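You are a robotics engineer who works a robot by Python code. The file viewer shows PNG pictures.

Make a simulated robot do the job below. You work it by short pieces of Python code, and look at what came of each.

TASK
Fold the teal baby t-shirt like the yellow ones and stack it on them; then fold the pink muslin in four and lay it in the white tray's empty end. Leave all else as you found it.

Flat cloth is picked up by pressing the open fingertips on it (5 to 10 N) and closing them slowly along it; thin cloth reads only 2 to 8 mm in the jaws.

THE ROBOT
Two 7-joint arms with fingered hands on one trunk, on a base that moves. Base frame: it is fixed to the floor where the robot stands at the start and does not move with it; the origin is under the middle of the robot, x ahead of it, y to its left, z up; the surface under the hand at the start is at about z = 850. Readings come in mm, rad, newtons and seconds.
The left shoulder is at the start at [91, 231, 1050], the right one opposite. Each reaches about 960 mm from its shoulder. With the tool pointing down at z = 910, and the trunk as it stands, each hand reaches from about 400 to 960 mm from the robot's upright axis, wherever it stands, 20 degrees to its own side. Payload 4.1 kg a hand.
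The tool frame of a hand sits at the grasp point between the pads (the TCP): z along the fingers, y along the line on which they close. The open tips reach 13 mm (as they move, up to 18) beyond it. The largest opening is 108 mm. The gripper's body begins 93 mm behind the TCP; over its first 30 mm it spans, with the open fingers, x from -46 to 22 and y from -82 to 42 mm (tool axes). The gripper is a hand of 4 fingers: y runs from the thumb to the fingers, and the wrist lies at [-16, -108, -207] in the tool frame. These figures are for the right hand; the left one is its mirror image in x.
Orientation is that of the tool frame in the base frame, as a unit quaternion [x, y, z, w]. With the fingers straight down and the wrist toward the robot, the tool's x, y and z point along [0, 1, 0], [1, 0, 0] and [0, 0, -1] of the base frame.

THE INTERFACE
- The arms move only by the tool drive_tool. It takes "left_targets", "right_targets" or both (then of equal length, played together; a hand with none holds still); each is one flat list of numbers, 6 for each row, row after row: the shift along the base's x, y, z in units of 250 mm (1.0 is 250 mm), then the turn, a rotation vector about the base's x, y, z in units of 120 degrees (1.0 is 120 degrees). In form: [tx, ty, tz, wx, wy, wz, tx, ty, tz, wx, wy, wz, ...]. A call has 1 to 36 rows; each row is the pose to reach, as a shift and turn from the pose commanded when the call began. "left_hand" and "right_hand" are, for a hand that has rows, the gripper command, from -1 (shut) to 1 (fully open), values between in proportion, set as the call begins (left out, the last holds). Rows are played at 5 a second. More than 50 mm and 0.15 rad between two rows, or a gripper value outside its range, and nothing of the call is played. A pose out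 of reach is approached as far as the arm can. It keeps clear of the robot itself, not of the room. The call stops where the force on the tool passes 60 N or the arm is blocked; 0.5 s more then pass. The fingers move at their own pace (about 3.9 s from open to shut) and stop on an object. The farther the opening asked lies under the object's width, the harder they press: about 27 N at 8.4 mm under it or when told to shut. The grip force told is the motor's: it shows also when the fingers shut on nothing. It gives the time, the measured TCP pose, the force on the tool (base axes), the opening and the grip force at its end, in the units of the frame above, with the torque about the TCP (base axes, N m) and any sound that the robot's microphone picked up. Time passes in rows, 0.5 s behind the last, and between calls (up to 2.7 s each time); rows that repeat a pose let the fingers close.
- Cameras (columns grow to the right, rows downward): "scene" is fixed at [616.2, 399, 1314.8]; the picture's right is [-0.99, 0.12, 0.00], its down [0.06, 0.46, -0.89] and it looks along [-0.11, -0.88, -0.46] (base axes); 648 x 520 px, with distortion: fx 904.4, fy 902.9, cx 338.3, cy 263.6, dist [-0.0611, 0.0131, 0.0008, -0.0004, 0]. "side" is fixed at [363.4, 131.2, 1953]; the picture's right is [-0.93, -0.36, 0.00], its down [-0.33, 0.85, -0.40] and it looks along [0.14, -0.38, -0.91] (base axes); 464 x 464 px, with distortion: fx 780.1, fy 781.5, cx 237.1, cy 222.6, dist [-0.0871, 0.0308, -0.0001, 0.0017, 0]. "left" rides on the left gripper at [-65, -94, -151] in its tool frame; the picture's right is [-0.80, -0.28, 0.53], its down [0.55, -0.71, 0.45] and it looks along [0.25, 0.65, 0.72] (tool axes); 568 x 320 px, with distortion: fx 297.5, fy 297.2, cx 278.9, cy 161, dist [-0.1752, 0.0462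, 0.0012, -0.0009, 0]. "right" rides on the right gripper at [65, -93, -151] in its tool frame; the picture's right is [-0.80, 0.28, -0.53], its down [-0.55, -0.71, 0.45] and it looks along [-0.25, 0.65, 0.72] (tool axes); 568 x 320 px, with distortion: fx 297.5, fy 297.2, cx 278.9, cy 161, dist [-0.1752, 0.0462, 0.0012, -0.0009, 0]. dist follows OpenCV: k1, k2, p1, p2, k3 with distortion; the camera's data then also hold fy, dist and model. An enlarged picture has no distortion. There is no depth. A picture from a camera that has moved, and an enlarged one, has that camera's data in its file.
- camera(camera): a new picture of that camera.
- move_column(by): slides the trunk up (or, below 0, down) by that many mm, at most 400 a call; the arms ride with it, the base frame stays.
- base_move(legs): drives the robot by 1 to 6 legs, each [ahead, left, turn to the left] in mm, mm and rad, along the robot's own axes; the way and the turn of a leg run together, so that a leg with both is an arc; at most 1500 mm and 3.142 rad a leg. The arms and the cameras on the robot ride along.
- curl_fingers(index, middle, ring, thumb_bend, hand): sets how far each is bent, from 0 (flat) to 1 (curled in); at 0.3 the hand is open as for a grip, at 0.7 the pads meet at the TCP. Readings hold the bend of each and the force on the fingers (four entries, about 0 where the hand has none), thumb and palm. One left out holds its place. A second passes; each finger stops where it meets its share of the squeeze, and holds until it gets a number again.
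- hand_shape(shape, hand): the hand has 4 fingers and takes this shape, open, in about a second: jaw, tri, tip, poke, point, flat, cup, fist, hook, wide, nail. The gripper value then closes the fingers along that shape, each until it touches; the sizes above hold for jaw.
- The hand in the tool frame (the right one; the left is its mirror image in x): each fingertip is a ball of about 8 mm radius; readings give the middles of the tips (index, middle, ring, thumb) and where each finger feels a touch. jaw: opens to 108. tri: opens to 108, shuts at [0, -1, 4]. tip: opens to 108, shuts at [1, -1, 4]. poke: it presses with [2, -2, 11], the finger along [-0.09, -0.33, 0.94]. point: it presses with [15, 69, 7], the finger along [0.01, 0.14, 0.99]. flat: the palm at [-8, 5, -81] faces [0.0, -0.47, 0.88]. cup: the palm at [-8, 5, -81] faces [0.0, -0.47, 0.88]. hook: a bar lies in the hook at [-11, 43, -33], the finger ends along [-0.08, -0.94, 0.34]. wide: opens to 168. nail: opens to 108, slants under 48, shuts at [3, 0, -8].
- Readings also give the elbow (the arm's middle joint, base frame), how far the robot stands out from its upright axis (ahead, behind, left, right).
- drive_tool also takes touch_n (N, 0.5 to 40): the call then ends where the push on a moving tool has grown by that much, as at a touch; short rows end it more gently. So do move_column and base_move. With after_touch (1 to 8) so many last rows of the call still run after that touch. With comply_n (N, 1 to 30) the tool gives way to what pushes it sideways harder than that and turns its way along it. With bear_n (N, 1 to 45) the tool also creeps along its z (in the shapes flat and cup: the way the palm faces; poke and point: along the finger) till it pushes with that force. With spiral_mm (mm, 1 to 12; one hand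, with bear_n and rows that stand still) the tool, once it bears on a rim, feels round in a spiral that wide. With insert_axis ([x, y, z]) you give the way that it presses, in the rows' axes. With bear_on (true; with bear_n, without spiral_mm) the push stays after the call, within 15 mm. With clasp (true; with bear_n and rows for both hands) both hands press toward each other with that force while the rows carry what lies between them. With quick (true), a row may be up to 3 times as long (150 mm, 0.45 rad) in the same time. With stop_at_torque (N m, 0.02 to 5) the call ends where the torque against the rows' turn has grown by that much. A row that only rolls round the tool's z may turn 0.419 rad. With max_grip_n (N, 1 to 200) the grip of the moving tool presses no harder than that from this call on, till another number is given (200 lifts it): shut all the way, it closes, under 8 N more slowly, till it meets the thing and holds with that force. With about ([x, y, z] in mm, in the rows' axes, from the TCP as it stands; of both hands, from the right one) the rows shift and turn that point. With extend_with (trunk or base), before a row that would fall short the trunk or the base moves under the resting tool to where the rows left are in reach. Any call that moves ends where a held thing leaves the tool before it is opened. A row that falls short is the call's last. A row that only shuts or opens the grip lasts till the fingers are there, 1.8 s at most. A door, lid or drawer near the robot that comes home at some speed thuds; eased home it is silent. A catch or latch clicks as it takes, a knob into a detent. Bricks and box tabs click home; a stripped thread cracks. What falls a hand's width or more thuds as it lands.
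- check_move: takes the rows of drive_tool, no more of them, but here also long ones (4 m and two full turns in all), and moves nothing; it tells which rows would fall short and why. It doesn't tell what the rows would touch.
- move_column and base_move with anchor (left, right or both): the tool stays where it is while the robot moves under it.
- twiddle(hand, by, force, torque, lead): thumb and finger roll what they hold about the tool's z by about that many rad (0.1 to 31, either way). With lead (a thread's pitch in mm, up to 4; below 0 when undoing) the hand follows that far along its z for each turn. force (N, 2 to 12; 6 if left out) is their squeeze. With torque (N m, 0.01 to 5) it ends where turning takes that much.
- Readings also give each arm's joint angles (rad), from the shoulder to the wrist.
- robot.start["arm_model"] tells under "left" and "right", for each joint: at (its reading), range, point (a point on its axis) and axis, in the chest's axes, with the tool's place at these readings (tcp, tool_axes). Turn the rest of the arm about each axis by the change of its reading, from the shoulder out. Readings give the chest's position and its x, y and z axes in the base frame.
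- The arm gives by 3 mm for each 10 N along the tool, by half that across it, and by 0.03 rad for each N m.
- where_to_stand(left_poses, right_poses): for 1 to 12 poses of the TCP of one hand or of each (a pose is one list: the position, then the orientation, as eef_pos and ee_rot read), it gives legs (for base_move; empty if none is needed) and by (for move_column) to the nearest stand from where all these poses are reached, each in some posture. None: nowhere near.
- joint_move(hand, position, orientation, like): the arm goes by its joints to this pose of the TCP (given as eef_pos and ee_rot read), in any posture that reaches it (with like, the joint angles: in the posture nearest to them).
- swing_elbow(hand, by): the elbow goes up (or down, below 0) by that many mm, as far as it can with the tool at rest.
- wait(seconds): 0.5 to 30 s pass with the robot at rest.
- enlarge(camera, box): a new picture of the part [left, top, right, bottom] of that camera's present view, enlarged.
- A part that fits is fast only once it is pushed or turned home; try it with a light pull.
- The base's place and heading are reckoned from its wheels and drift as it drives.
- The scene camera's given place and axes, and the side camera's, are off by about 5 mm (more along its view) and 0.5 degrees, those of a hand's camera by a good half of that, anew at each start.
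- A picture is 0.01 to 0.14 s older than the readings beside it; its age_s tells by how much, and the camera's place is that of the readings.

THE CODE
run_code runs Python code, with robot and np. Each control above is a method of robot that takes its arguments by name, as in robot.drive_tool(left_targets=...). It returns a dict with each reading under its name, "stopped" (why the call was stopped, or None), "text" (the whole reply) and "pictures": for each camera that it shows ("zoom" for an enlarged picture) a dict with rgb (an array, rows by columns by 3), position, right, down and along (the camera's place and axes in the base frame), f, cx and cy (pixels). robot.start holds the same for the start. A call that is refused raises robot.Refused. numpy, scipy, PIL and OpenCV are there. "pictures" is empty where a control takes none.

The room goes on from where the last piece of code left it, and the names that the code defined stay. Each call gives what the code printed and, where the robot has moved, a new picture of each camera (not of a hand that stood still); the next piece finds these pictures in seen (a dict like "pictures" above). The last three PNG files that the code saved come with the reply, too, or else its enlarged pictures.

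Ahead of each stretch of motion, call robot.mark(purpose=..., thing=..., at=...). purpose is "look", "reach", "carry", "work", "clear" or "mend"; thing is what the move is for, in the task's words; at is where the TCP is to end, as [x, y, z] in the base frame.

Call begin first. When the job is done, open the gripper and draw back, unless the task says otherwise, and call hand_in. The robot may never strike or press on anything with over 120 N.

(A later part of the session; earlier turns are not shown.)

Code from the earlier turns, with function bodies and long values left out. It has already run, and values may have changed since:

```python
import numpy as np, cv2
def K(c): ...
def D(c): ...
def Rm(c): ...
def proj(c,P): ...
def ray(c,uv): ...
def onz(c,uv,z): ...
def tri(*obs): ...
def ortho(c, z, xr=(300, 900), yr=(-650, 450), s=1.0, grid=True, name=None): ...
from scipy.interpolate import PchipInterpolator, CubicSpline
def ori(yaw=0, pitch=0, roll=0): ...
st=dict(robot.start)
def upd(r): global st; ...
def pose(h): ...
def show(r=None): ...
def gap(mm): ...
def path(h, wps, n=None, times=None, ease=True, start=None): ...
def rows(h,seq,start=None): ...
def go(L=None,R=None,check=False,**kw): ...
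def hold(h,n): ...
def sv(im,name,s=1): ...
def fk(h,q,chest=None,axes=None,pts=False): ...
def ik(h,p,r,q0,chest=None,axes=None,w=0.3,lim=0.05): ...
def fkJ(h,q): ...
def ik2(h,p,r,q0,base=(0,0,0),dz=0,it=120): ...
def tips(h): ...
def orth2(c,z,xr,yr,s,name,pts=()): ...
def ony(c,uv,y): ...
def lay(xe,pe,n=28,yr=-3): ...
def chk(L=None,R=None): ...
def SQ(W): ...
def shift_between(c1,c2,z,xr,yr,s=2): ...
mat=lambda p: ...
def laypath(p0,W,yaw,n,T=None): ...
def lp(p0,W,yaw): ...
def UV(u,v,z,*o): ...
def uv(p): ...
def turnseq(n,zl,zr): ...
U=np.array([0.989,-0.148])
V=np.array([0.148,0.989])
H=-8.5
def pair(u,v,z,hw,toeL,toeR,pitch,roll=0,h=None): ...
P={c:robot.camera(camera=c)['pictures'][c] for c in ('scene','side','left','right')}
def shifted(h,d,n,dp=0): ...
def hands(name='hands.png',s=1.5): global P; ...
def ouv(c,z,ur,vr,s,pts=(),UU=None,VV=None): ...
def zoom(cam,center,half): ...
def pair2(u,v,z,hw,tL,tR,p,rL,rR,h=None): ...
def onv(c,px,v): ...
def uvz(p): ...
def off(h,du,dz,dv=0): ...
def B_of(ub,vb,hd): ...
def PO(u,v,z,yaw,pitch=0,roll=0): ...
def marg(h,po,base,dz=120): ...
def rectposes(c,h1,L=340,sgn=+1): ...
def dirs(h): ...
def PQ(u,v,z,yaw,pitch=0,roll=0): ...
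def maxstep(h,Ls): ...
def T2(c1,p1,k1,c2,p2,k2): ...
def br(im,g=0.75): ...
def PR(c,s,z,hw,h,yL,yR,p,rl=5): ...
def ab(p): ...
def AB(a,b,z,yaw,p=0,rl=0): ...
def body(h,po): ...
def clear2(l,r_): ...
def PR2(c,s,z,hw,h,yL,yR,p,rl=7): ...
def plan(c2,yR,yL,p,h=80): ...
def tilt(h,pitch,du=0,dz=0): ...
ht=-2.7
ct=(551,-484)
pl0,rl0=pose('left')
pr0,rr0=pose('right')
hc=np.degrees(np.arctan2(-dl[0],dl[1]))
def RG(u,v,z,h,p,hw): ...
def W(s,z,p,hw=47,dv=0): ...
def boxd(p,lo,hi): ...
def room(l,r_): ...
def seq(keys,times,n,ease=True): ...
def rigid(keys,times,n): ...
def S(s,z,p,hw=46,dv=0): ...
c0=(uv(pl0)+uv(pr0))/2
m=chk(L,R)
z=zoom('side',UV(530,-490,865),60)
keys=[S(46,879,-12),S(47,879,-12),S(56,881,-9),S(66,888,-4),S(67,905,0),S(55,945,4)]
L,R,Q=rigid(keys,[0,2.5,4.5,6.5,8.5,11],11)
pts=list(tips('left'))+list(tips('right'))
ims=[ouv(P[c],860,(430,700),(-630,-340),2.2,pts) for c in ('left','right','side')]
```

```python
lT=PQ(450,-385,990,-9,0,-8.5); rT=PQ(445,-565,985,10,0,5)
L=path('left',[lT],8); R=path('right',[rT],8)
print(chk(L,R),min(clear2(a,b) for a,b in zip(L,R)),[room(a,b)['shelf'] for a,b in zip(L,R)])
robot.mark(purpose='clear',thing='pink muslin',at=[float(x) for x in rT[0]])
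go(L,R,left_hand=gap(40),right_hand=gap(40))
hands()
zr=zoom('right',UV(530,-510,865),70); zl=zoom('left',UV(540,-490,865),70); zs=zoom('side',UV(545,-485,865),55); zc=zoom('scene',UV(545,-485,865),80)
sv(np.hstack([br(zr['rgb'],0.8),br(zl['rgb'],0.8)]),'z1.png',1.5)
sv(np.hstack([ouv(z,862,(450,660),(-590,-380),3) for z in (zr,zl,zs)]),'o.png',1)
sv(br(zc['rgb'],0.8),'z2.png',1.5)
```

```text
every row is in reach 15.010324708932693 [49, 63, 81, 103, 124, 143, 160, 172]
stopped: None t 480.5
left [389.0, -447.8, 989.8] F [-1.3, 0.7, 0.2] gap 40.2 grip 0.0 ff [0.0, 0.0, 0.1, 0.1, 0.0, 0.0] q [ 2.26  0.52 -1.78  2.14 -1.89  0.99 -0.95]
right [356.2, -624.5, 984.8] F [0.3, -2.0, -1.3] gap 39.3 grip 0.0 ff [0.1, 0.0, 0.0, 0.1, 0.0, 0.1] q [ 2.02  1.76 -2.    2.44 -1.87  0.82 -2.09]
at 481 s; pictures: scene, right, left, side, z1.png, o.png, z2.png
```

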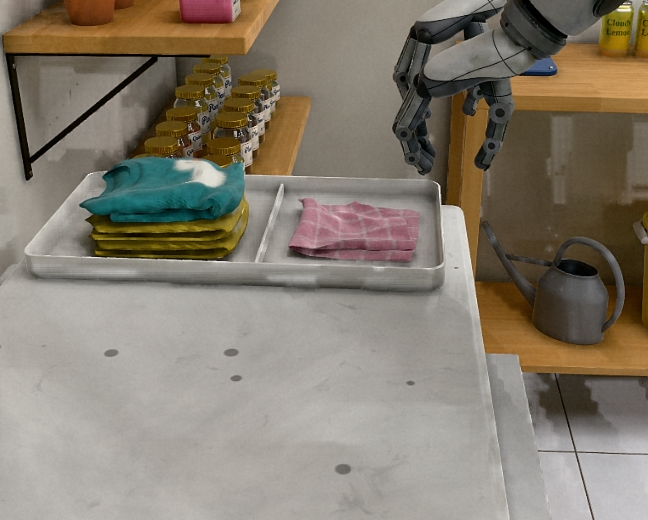

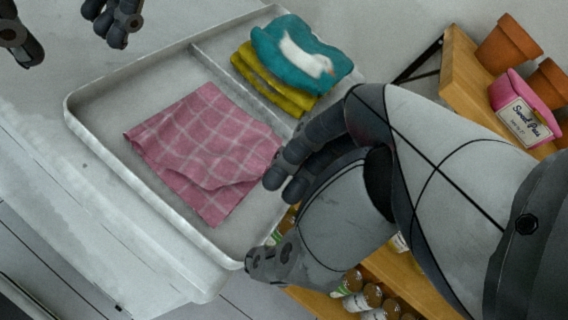

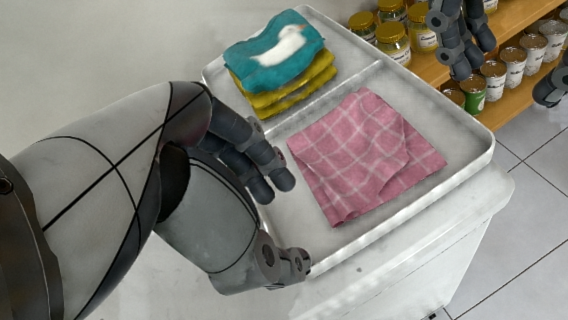

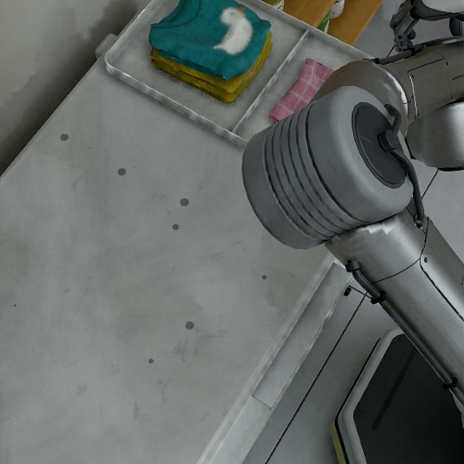

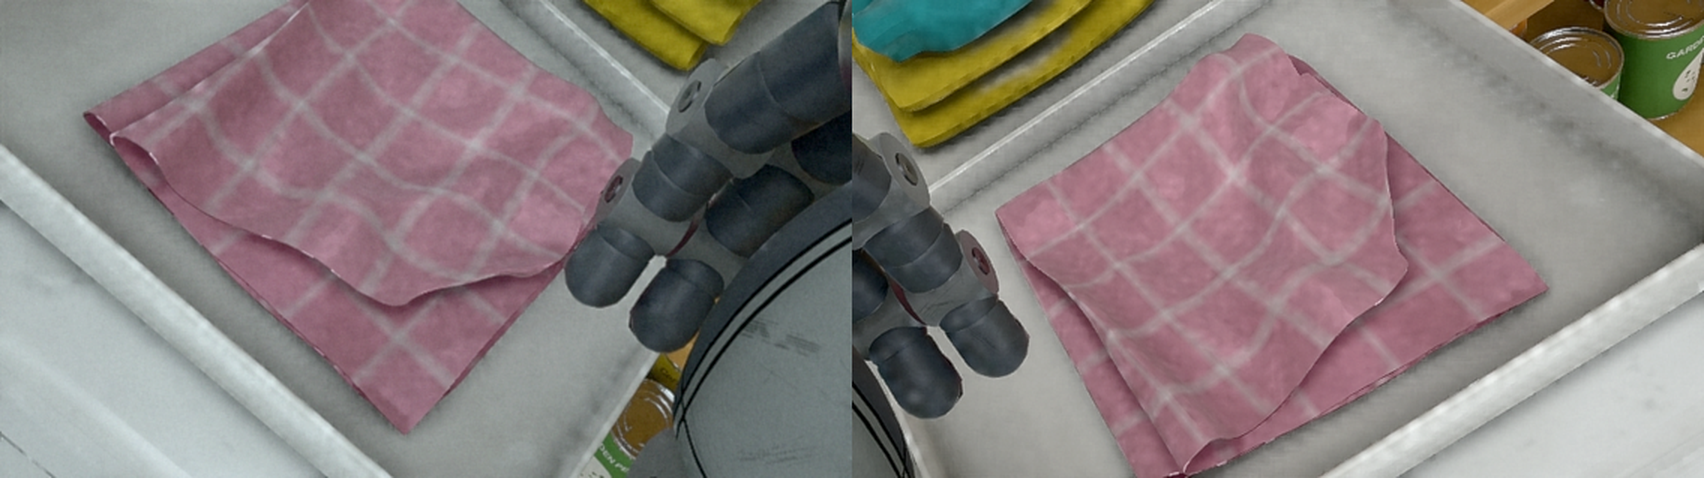

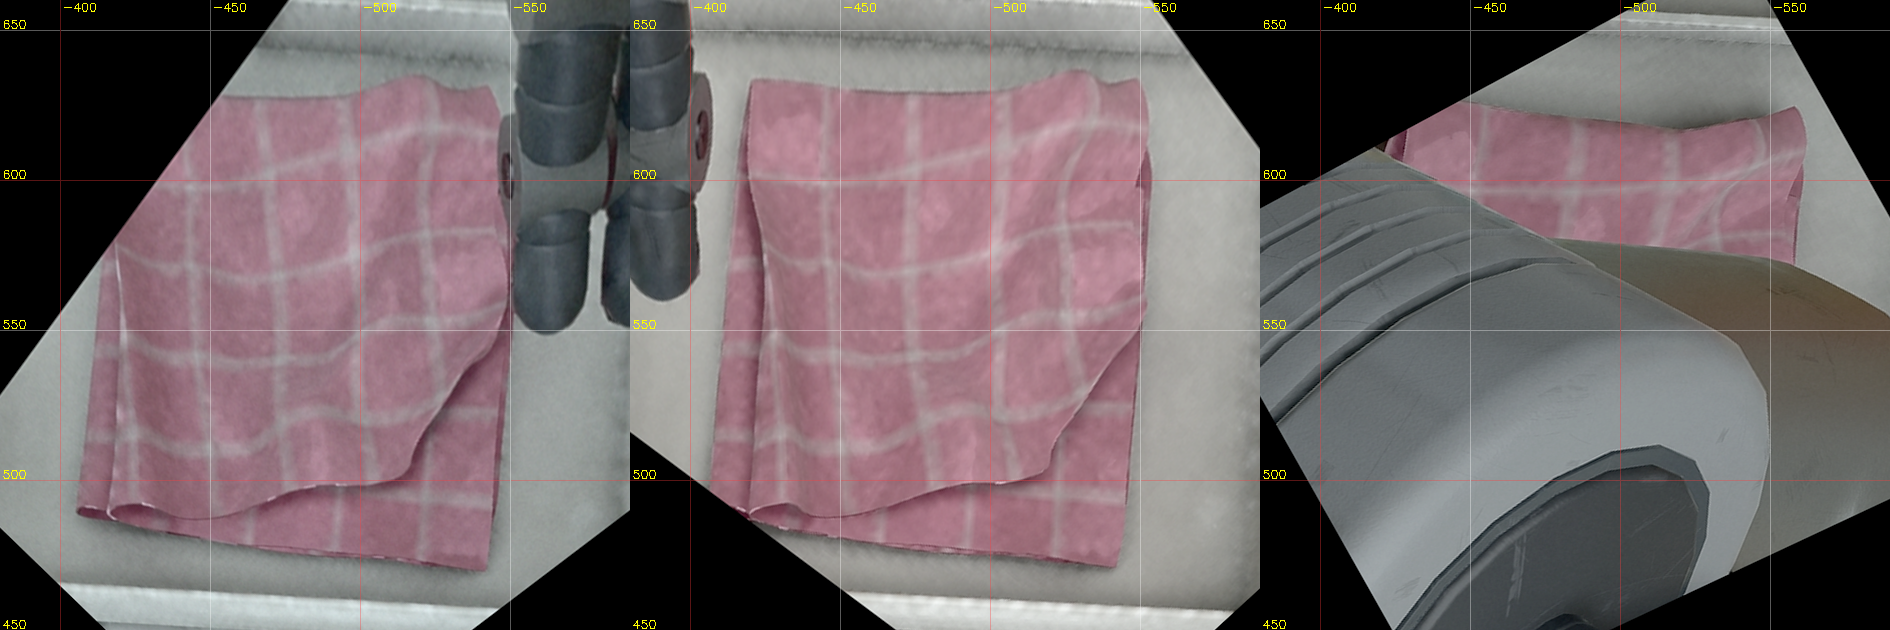

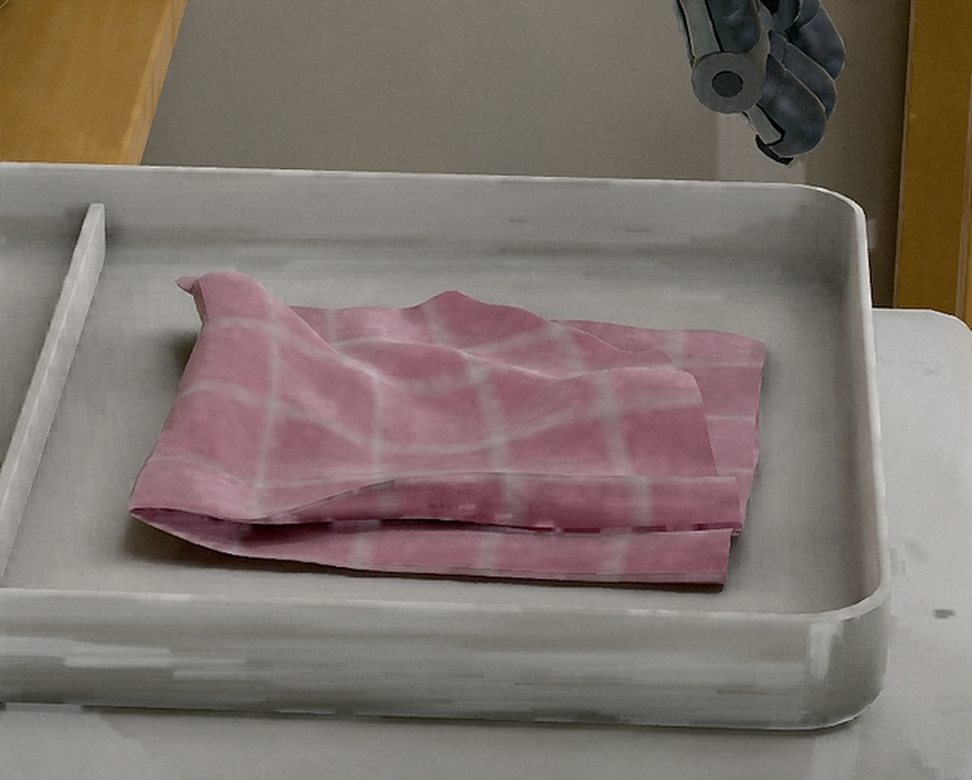

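```python
cc=UV(525,-515,868)
zr=zoom('right',cc,40); zl=zoom('left',cc,40); zc=zoom('scene',UV(545,-505,868),60)
print([z['rgb'].shape for z in (zr,zl,zc)],[uvz(z['position']) for z in (zr,zl,zc)])
def enh(im):
    g=im.astype(float); lo,hi=np.percentile(g,1),np.percentile(g,99.5); return np.clip((g-lo)/(hi-lo)*255,0,255).astype(np.uint8)
sv(enh(zr['rgb']),'a.png',3); sv(enh(zl['rgb']),'b.png',3); sv(enh(zc['rgb']),'c.png',2)
```

```text
[(319, 568, 3), (319, 568, 3), (520, 648, 3)] [array([ 343.5, -529.6, 1140.9]), array([ 351.5, -411.3, 1148.8]), array([ 550.4,  485.8, 1314.8])]
at 481 s; pictures: a.png, b.png, c.png
```

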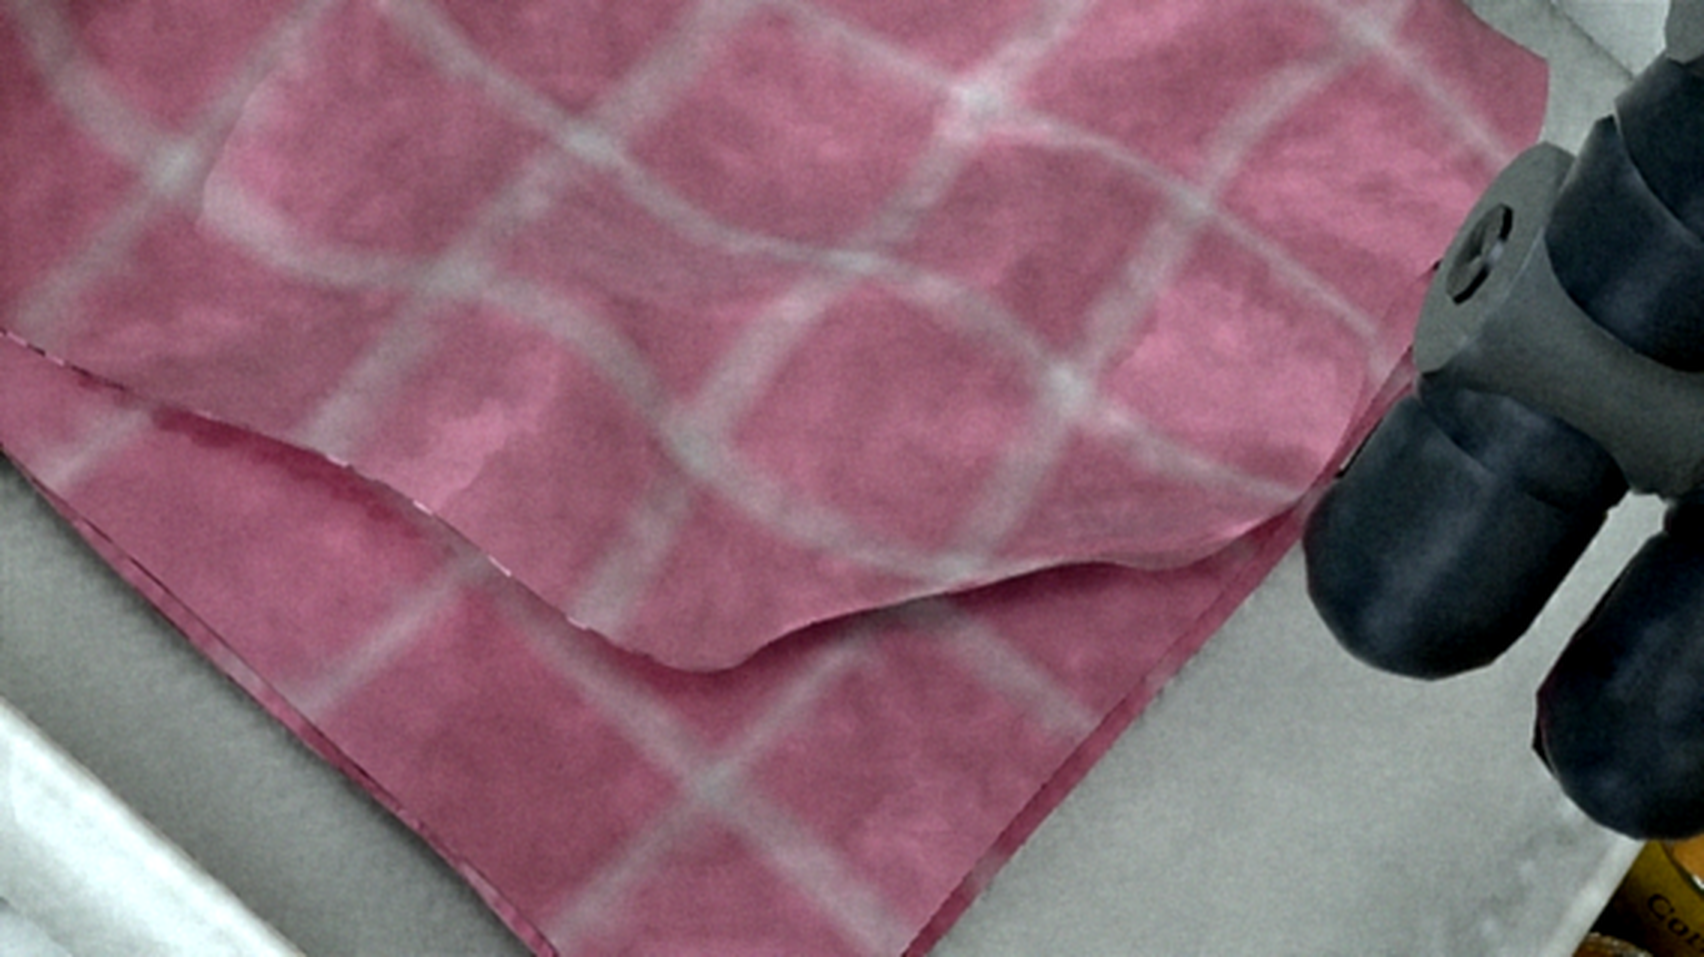

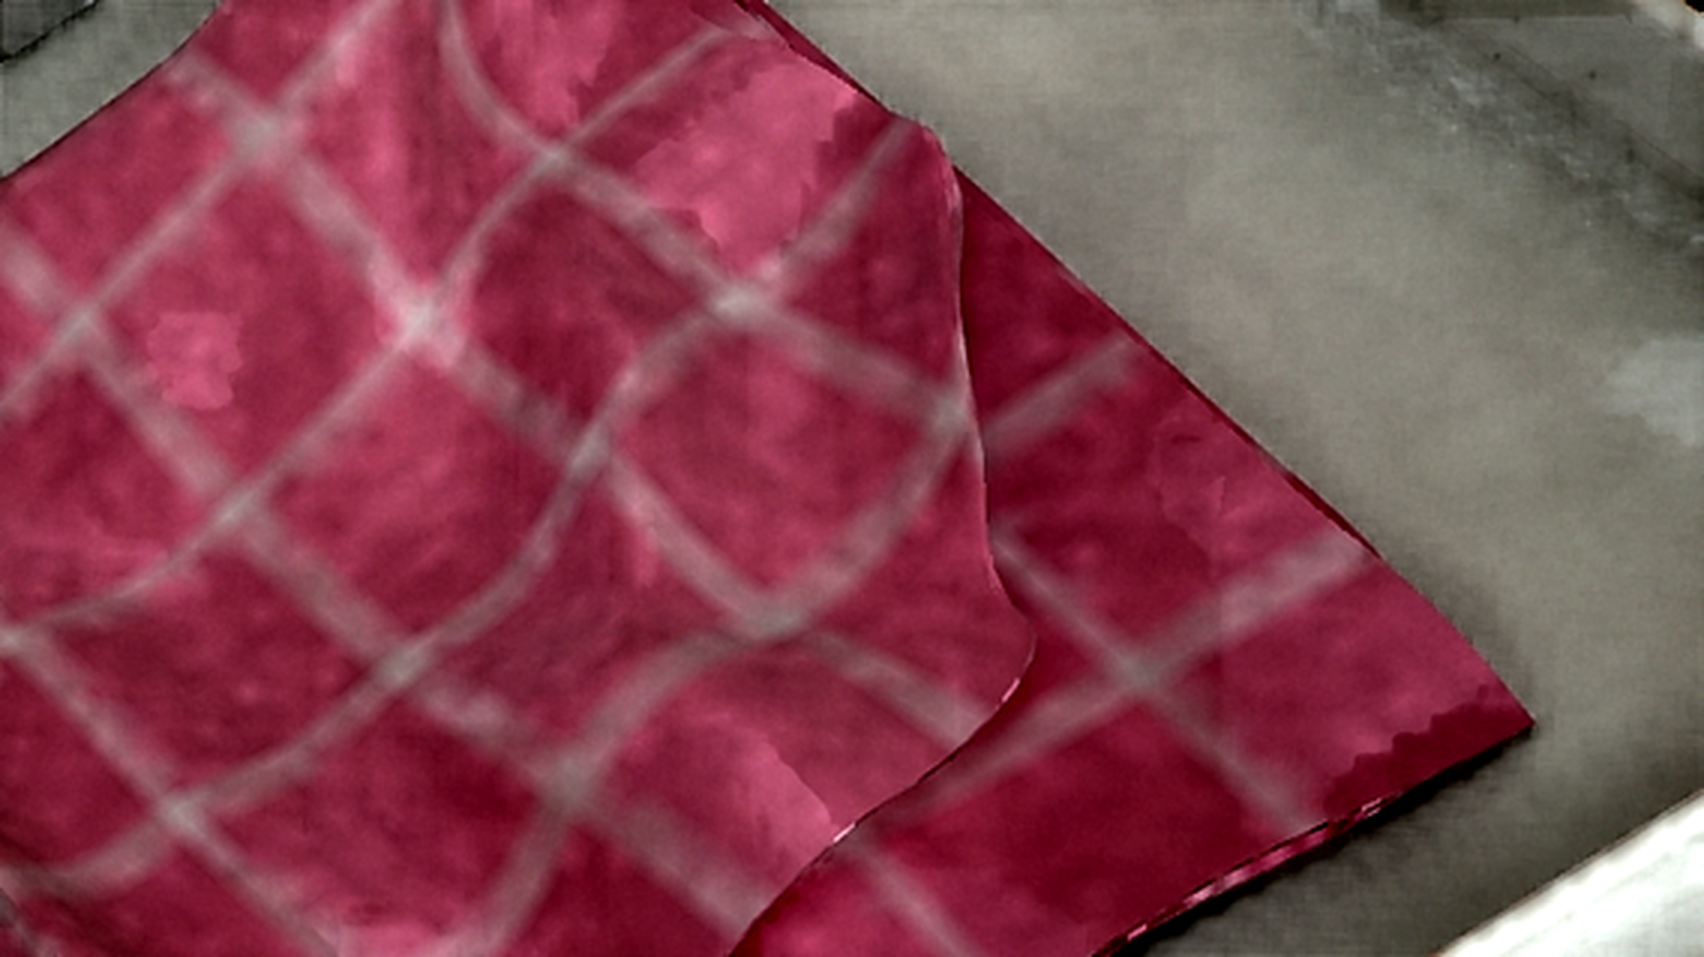

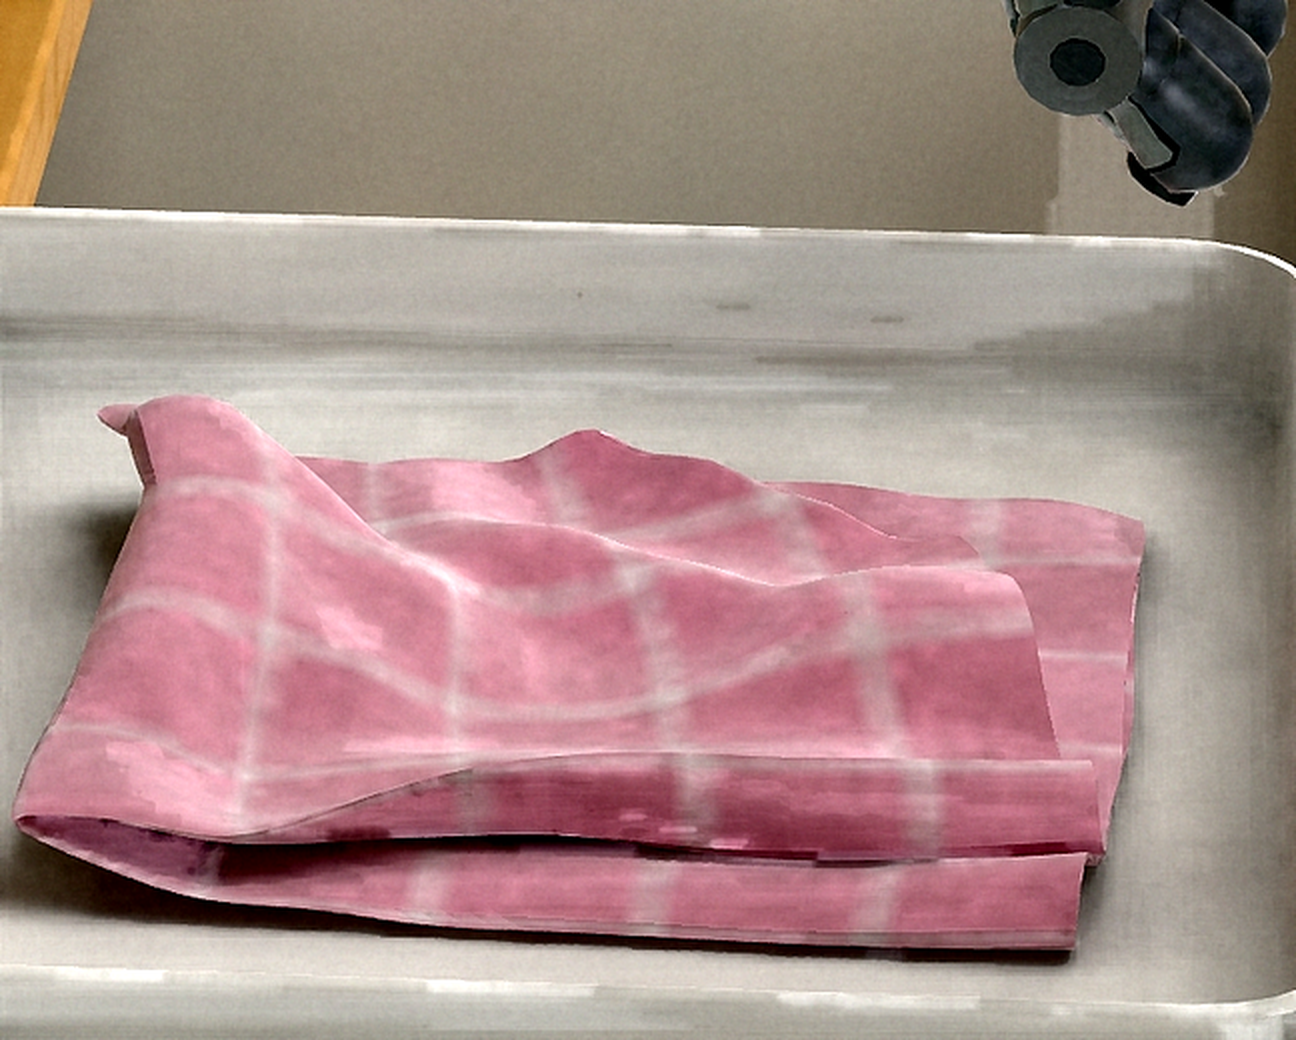

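```python
M={'T2x':((715,785),(1140,680),(988,563)),'r1c4':((960,570),(950,415),(775,495)),'r1c3':((695,440),(765,620),None),'r1c2':((455,275),(570,780),(870,640)),
'r2c4':((1070,390),(740,300),(578,535)),'r2c3':((855,262),(595,445),(635,575)),'r2c2':((585,140),(400,665),(675,690)),'r3c4':((1200,205),(555,160),None),'r3c3':((980,110),(420,320),(455,585)),
'e_c3':((595,630),(975,735),None),'e_c2':((320,450),(750,930),(1030,615)),'r2_e':((1295,500),(905,120),(545,455)),'T2_r1e':((900,957),(1365,545),(985,500)),'T2_r2e':((1100,735),(1135,345),None)}
for k,(a,b,c) in M.items():
    o=[(zr,np.array([a],float)/3),(zl,np.array([b],float)/3)]
    p,e=tri(*o); s=f'{k:7s} RL {uvz(p)} {np.round(e,1)}'
    if c is not None:
        p,e=tri(*(o+[(zc,np.array([c],float)/2)])); s+=f'  all {uvz(p)} {np.round(e,1)}'
    print(s)
```

```text
T2x     RL [ 494.5 -522.2  861.9] [0.1 0.1]  all [ 497.3 -523.1  855.8] [1.  1.5 0.9]
r1c4    RL [ 524.  -527.2  868.7] [0.6 0.6]  all [ 527.2 -528.1  863.5] [1.  1.4 0.5]
r1c3    RL [ 518.1 -501.   867.5] [0.4 0.4]
r1c2    RL [ 513.3 -476.1  872.1] [0.3 0.3]  all [ 516.1 -475.9  866.2] [1.1 1.8 1.6]
r2c4    RL [ 551.8 -524.5  864.1] [0.8 0.8]  all [ 555.4 -525.3  858.6] [1.  1.7 0.9]
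r2c3    RL [ 542.7 -501.1  871. ] [0.7 0.7]  all [ 547.5 -501.7  863.6] [1.3 2.1 1.2]
r2c2    RL [ 539.4 -473.7  864. ] [0.6 0.6]  all [ 542.1 -473.6  859.1] [0.8 1.6 1.1]
r3c4    RL [ 579.8 -522.8  865.4] [0.6 0.6]
r3c3    RL [ 570.9 -499.6  866.8] [1. 1.]  all [ 573.  -499.7  862.9] [0.6 2.1 1.7]
e_c3    RL [ 495.6 -505.9  868.9] [0.2 0.2]
e_c2    RL [ 491.7 -478.7  871. ] [0.1 0.1]  all [ 493.3 -478.7  867.8] [0.6 0.7 0.3]
r2_e    RL [ 556.4 -548.7  866.9] [0.8 0.8]  all [ 560.6 -550.1  860.3] [1.1 2.1 1.3]
T2_r1e  RL [ 491.8 -544.3  863.4] [0.5 0.5]  all [ 496.2 -546.3  855. ] [1.6 1.9 0.7]
T2_r2e  RL [ 523.4 -547.1  861.7] [0.3 0.3]
at 481 s; pictures: none, as the robot has not moved
```

```python
TL=np.array(st['left_fingertips']); print(TL)
def tipsat(po,T=None): return po[0]+po[1].apply(TL if T is None else T)
for yaw in (0,10,20):
  for pit in (0,-3):
    r_=ori(H+yaw,pit,0); p=np.array(UV(481,-480,866.5))-r_.apply(TL[3])
    po=(p,r_); rT=PQ(440,-700,1000,0,0,0)
    print(yaw,pit,uvz(p),[uvz(t).tolist() for t in tipsat(po)],round(clear2(po,rT)),room(po,rT),chk([po],[rT])[:150])
```

```text
[[ -9.1  28.3   3.7]
 [  9.7  28.4   3.5]
 [ 26.7  28.1   0.6]
 [  1.6 -27.7   3.2]]
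0 0 [ 508.7 -481.6  869.7] [[537.0, -490.7, 866.0], [537.1, -471.9, 866.2], [536.8, -454.9, 869.1], [481.0, -480.0, 866.5]] 113 {'stack': 107, 'shelf': 175, 'divider': 72, 'nrim': 31, 'lrim': 84, 'rrim': 100} every row is in reach
0 -3 [ 508.8 -481.6  868.2] [[536.9, -490.7, 863.1], [537.0, -471.9, 863.3], [536.9, -454.9, 866.2], [481.0, -480.0, 866.5]] 113 {'stack': 105, 'shelf': 175, 'divider': 69, 'nrim': 31, 'lrim': 83, 'rrim': 100} every row is in reach
10 0 [ 508.6 -476.8  869.7] [[538.0, -480.8, 866.0], [534.9, -462.3, 866.2], [531.6, -445.6, 869.1], [481.0, -480.0, 866.5]] 100 {'stack': 110, 'shelf': 175, 'divider': 74, 'nrim': 31, 'lrim': 75, 'rrim': 105} every row is in reach
10 -3 [ 508.7 -476.7  868.2] [[537.9, -480.8, 863.1], [534.8, -462.3, 863.3], [531.7, -445.6, 866.2], [481.0, -480.0, 866.5]] 102 {'stack': 108, 'shelf': 175, 'divider': 71, 'nrim': 31, 'lrim': 74, 'rrim': 105} every row is in reach
20 0 [ 507.6 -472.   869.7] [[537.3, -470.9, 866.0], [531.0, -453.2, 866.2], [524.9, -437.3, 869.1], [481.0, -480.0, 866.5]] 88 {'stack': 114, 'shelf': 175, 'divider': 78, 'nrim': 30, 'lrim': 64, 'rrim': 108} every row is in reach
20 -3 [ 507.7 -472.   868.2] [[537.2, -470.9, 863.1], [530.9, -453.2, 863.3], [524.9, -437.3, 866.2], [481.0, -480.0, 866.5]] 93 {'stack': 112, 'shelf': 175, 'divider': 75, 'nrim': 30, 'lrim': 62, 'rrim': 109} every row is in reach
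at 481 s; pictures: scene, side
```

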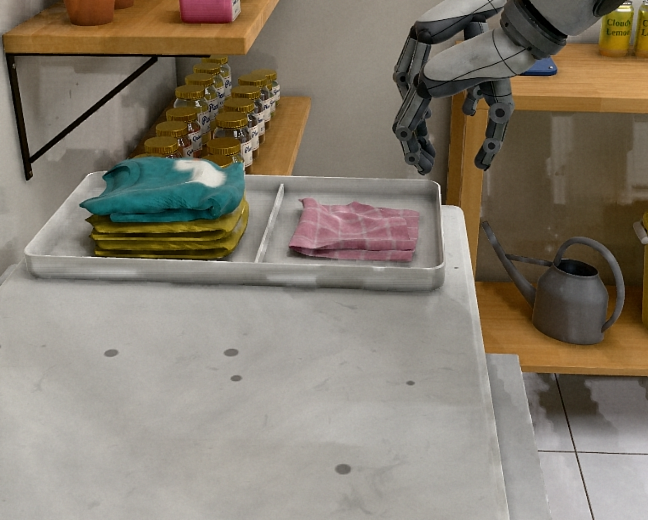

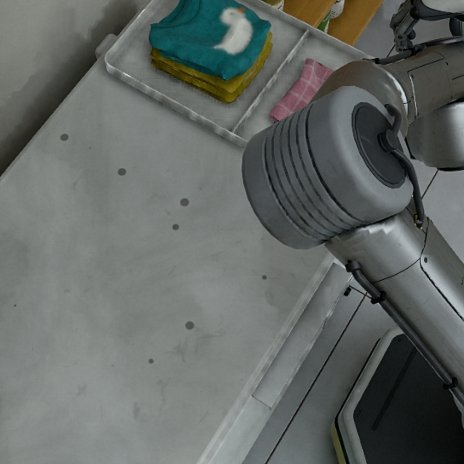

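```python
rM=ori(H+12,-1.5,0); pM=np.array(UV(480,-479,868))-rM.apply(TL[3])
up=lambda d:(pM+np.array([0,0,d]),rM)
rT=PQ(440,-685,985,20,0,0)
L=path('left',[(np.array(UV(490,-445,940)),ori(H+5,-1,-3)),up(30),up(12)],10,times=[5,8,10])
R=path('right',[rT],6)+[rT]*4
print(chk(L,R),[round(clear2(a,b)) for a,b in zip(L,R)],maxstep('left',L),maxstep('right',R))
if min(clear2(a,b) for a,b in zip(L,R))>10:
    robot.mark(purpose='mend',thing="pink muslin (top layer's curled corner)",at=[float(x) for x in pM])
    go(L,R)
    go([up(8),up(5),up(2),up(0),up(-2),up(-4),up(-6),up(-8)],None,touch_n=5)
    print([uvz(t).tolist() for t in tips('left')])
    hands()
    zr=zoom('right',cc,45); zl=zoom('left',cc,70)
    sv(np.hstack([enh(zl['rgb']),enh(zr['rgb'])]),'z1.png',1.6)
    sv(br(zoom('scene',UV(530,-490,875),70)['rgb'],0.8),'z2.png',1.5)
```

```text
every row is in reach [77, 83, 93, 103, 112, 99, 77, 72, 73, 74] (np.float64(25.2), 0.066) (np.float64(25.0), 0.04)
stopped: None t 486.0
left [431.1, -544.3, 882.1] F [-1.3, -0.3, 0.3] gap 40.2 grip 0.0 ff [0.1, 0.0, 0.1, 0.1, 0.0, 0.0] q [ 2.08  0.09 -1.83  1.56 -1.7   1.21 -0.98]
right [334.9, -742.8, 984.3] F [-0.9, 1.1, 0.2] gap 39.3 grip 0.0 ff [0.0, 0.1, 0.0, 0.1, 0.0, 0.1] q [-0.29  1.5   0.48  2.17 -1.58  1.12 -3.  ]
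stopped: stopped in row 7 (left hand): the force on the tool changed by as much as was asked; the commanded pose now lies on the row's line, as far along as the tool got t 488.0
left [431.8, -544.7, 869.2] F [0.5, 1.4, 1.9] gap 40.2 grip 0.0 ff [0.1, 0.0, 0.1, 0.1, 0.1, 0.0] q [ 2.06  0.07 -1.85  1.55 -1.72  1.21 -0.97]
right [334.8, -742.8, 984.4] F [-1.1, 1.3, 0.3] gap 39.3 grip 0.0 ff [0.0, 0.1, 0.1, 0.1, 0.2, 0.1] q [-0.29  1.5   0.48  2.17 -1.58  1.12 -3.  ]
[[536.0, -478.1, 864.0], [533.3, -459.4, 865.0], [529.5, -442.8, 868.0], [480.2, -479.0, 866.7]]
at 488 s; pictures: scene, right, left, side, hands.png, z1.png, z2.png
```

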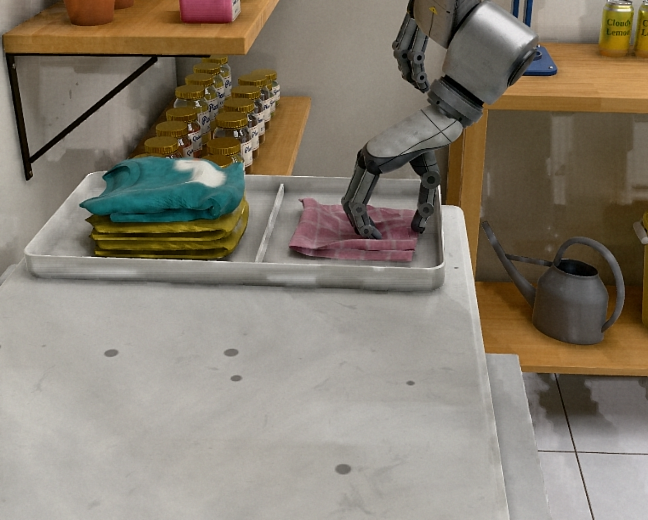

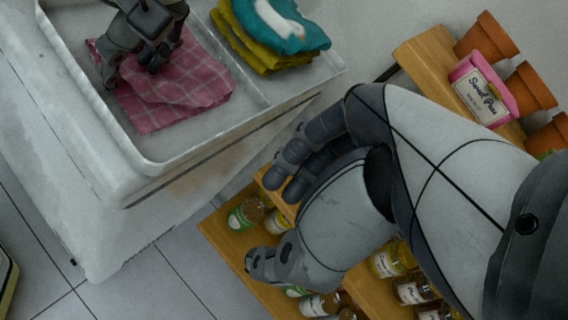

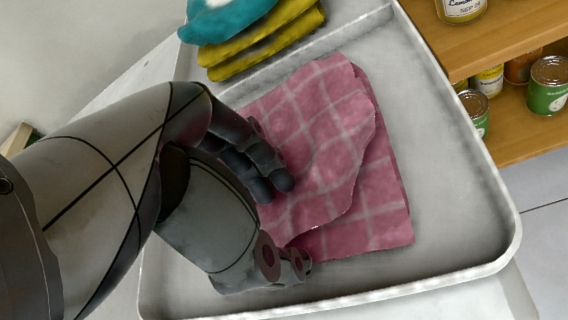

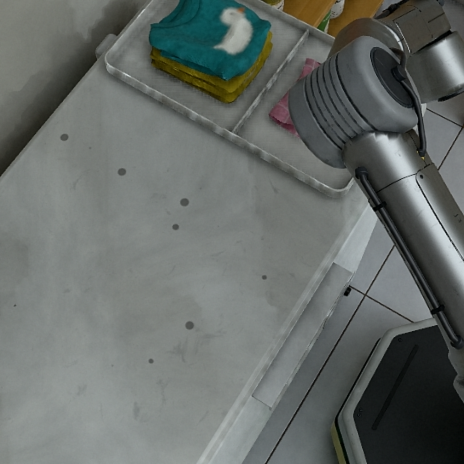

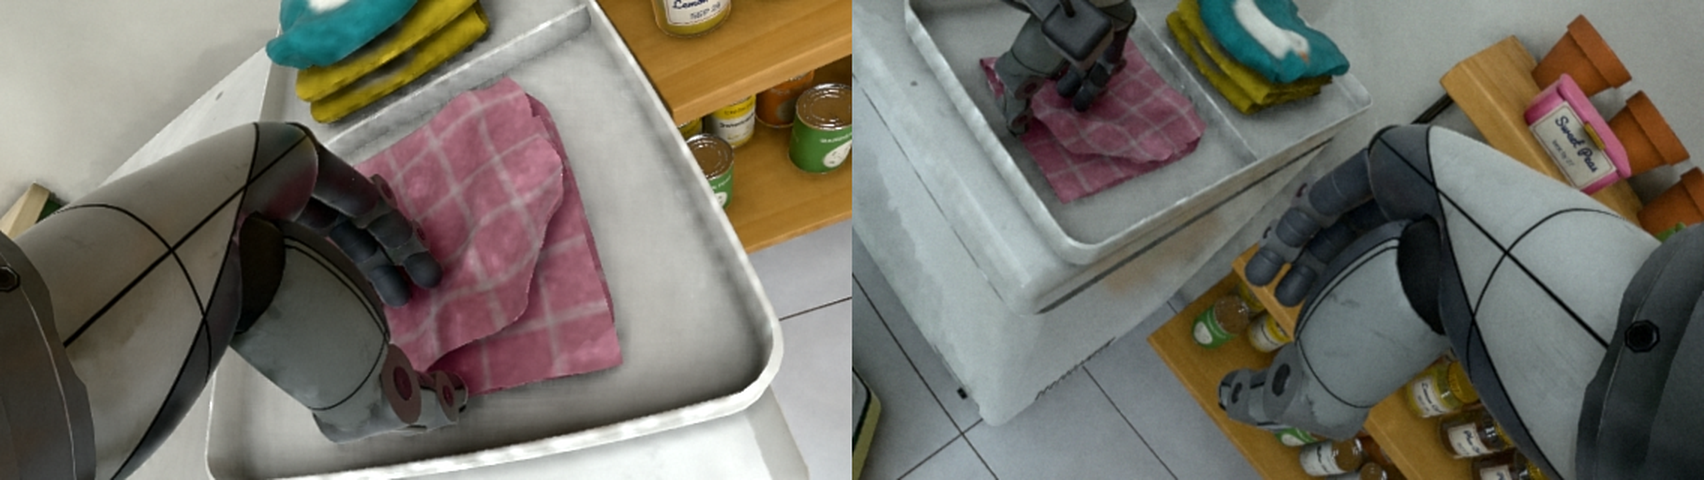

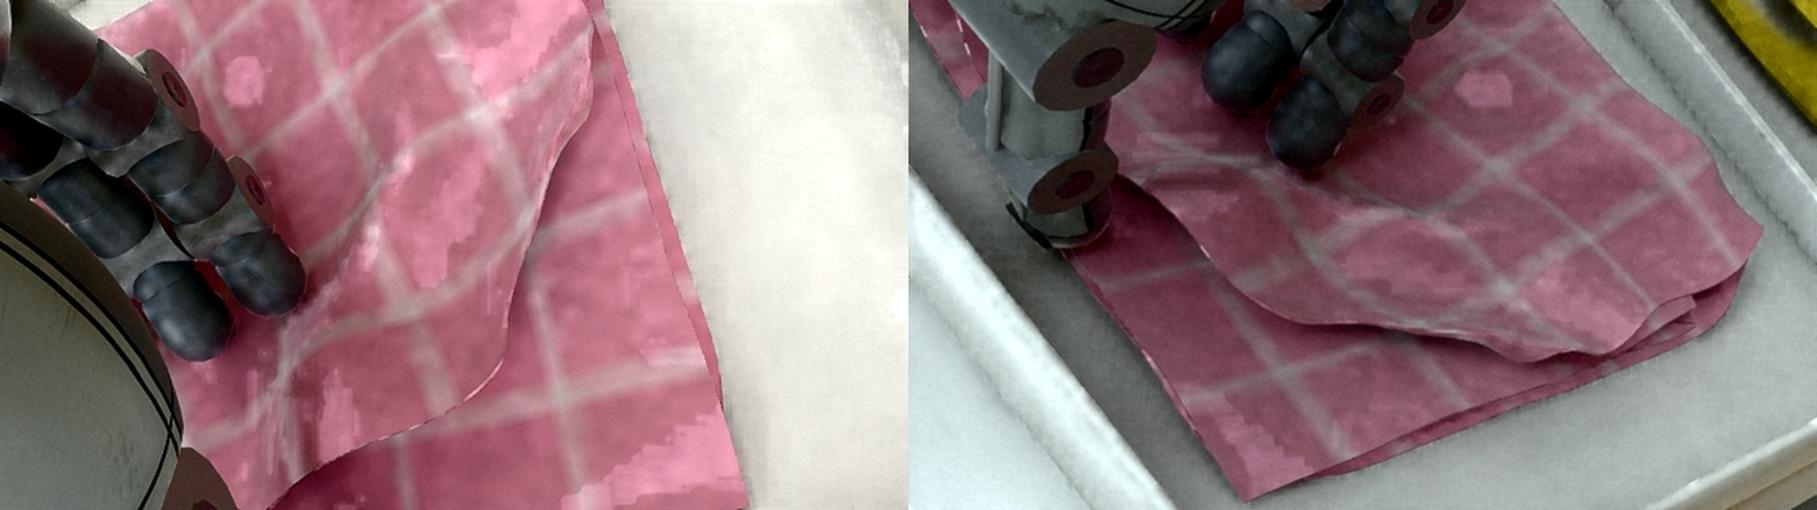

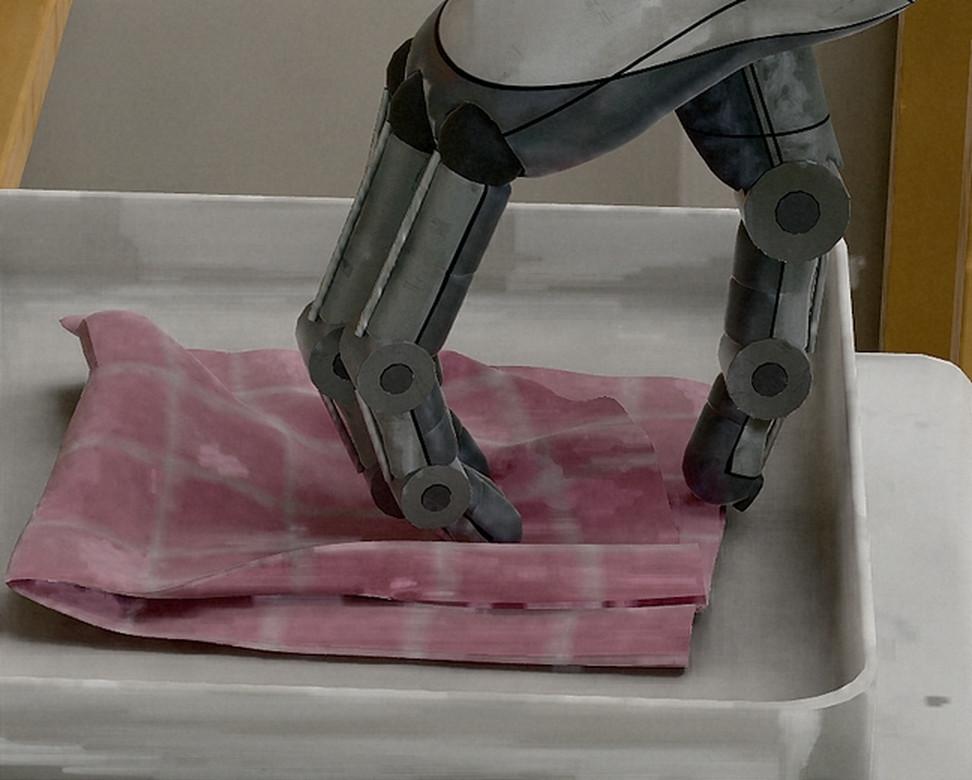

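```python
p0,r0=pose('left'); yv=r0.apply([0,1,0]); yv[2]=0; yv/=np.linalg.norm(yv)
L=[(p0+yv*d,r0) for d in (4,7,10,13,15.5,17,17,17,17)]
robot.mark(purpose='mend',thing="pink muslin (top layer's curled corner)",at=[float(x) for x in L[-1][0]])
go(L,None,left_hand=-1,max_grip_n=9)
print([uvz(t).tolist() for t in tips('left')])
if st['left_gripper_force']>5:
    p1,r1=pose('left')
    L=path('left',[(p1+np.r_[-6*U-3*V,26],r1)],4)
    go(L,None)
hands()
zr=zoom('right',cc,45); zl=zoom('left',cc,70)
sv(np.hstack([enh(zl['rgb']),enh(zr['rgb'])]),'z1.png',1.6)
sv(br(zoom('scene',UV(530,-490,875),70)['rgb'],0.8),'z2.png',1.5)
```

```text
stopped: None t 490.2
left [448.8, -543.8, 869.5] F [-0.7, 0.8, 3.3] gap 0.0 grip 5.8 ff [0.0, 0.0, 0.1, 0.0, 0.0, 0.0] q [ 2.04  0.09 -1.86  1.52 -1.72  1.2  -1.01]
right [334.7, -742.7, 984.4] F [-0.9, 1.2, 0.5] gap 39.3 grip 0.0 ff [0.0, 0.1, 0.0, 0.0, 0.0, 0.0] q [-0.29  1.5   0.48  2.17 -1.58  1.12 -3.  ]
[[530.6, -478.7, 864.5], [524.8, -462.0, 863.8], [518.7, -444.8, 869.9], [512.5, -474.2, 864.6]]
stopped: None t 491.6
left [441.9, -546.0, 894.6] F [0.6, 0.9, 0.0] gap 0.0 grip 9.1 ff [0.0, 0.0, 0.1, 0.1, 0.0, 0.0] q [ 2.08  0.11 -1.82  1.54 -1.68  1.22 -1.03]
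right [334.8, -742.9, 984.3] F [-0.8, 1.2, 0.4] gap 39.3 grip 0.0 ff [0.0, 0.0, 0.1, 0.0, 0.0, 0.0] q [-0.29  1.5   0.48  2.17 -1.58  1.12 -3.  ]
at 492 s; pictures: scene, left, side, hands.png, z1.png, z2.png
```

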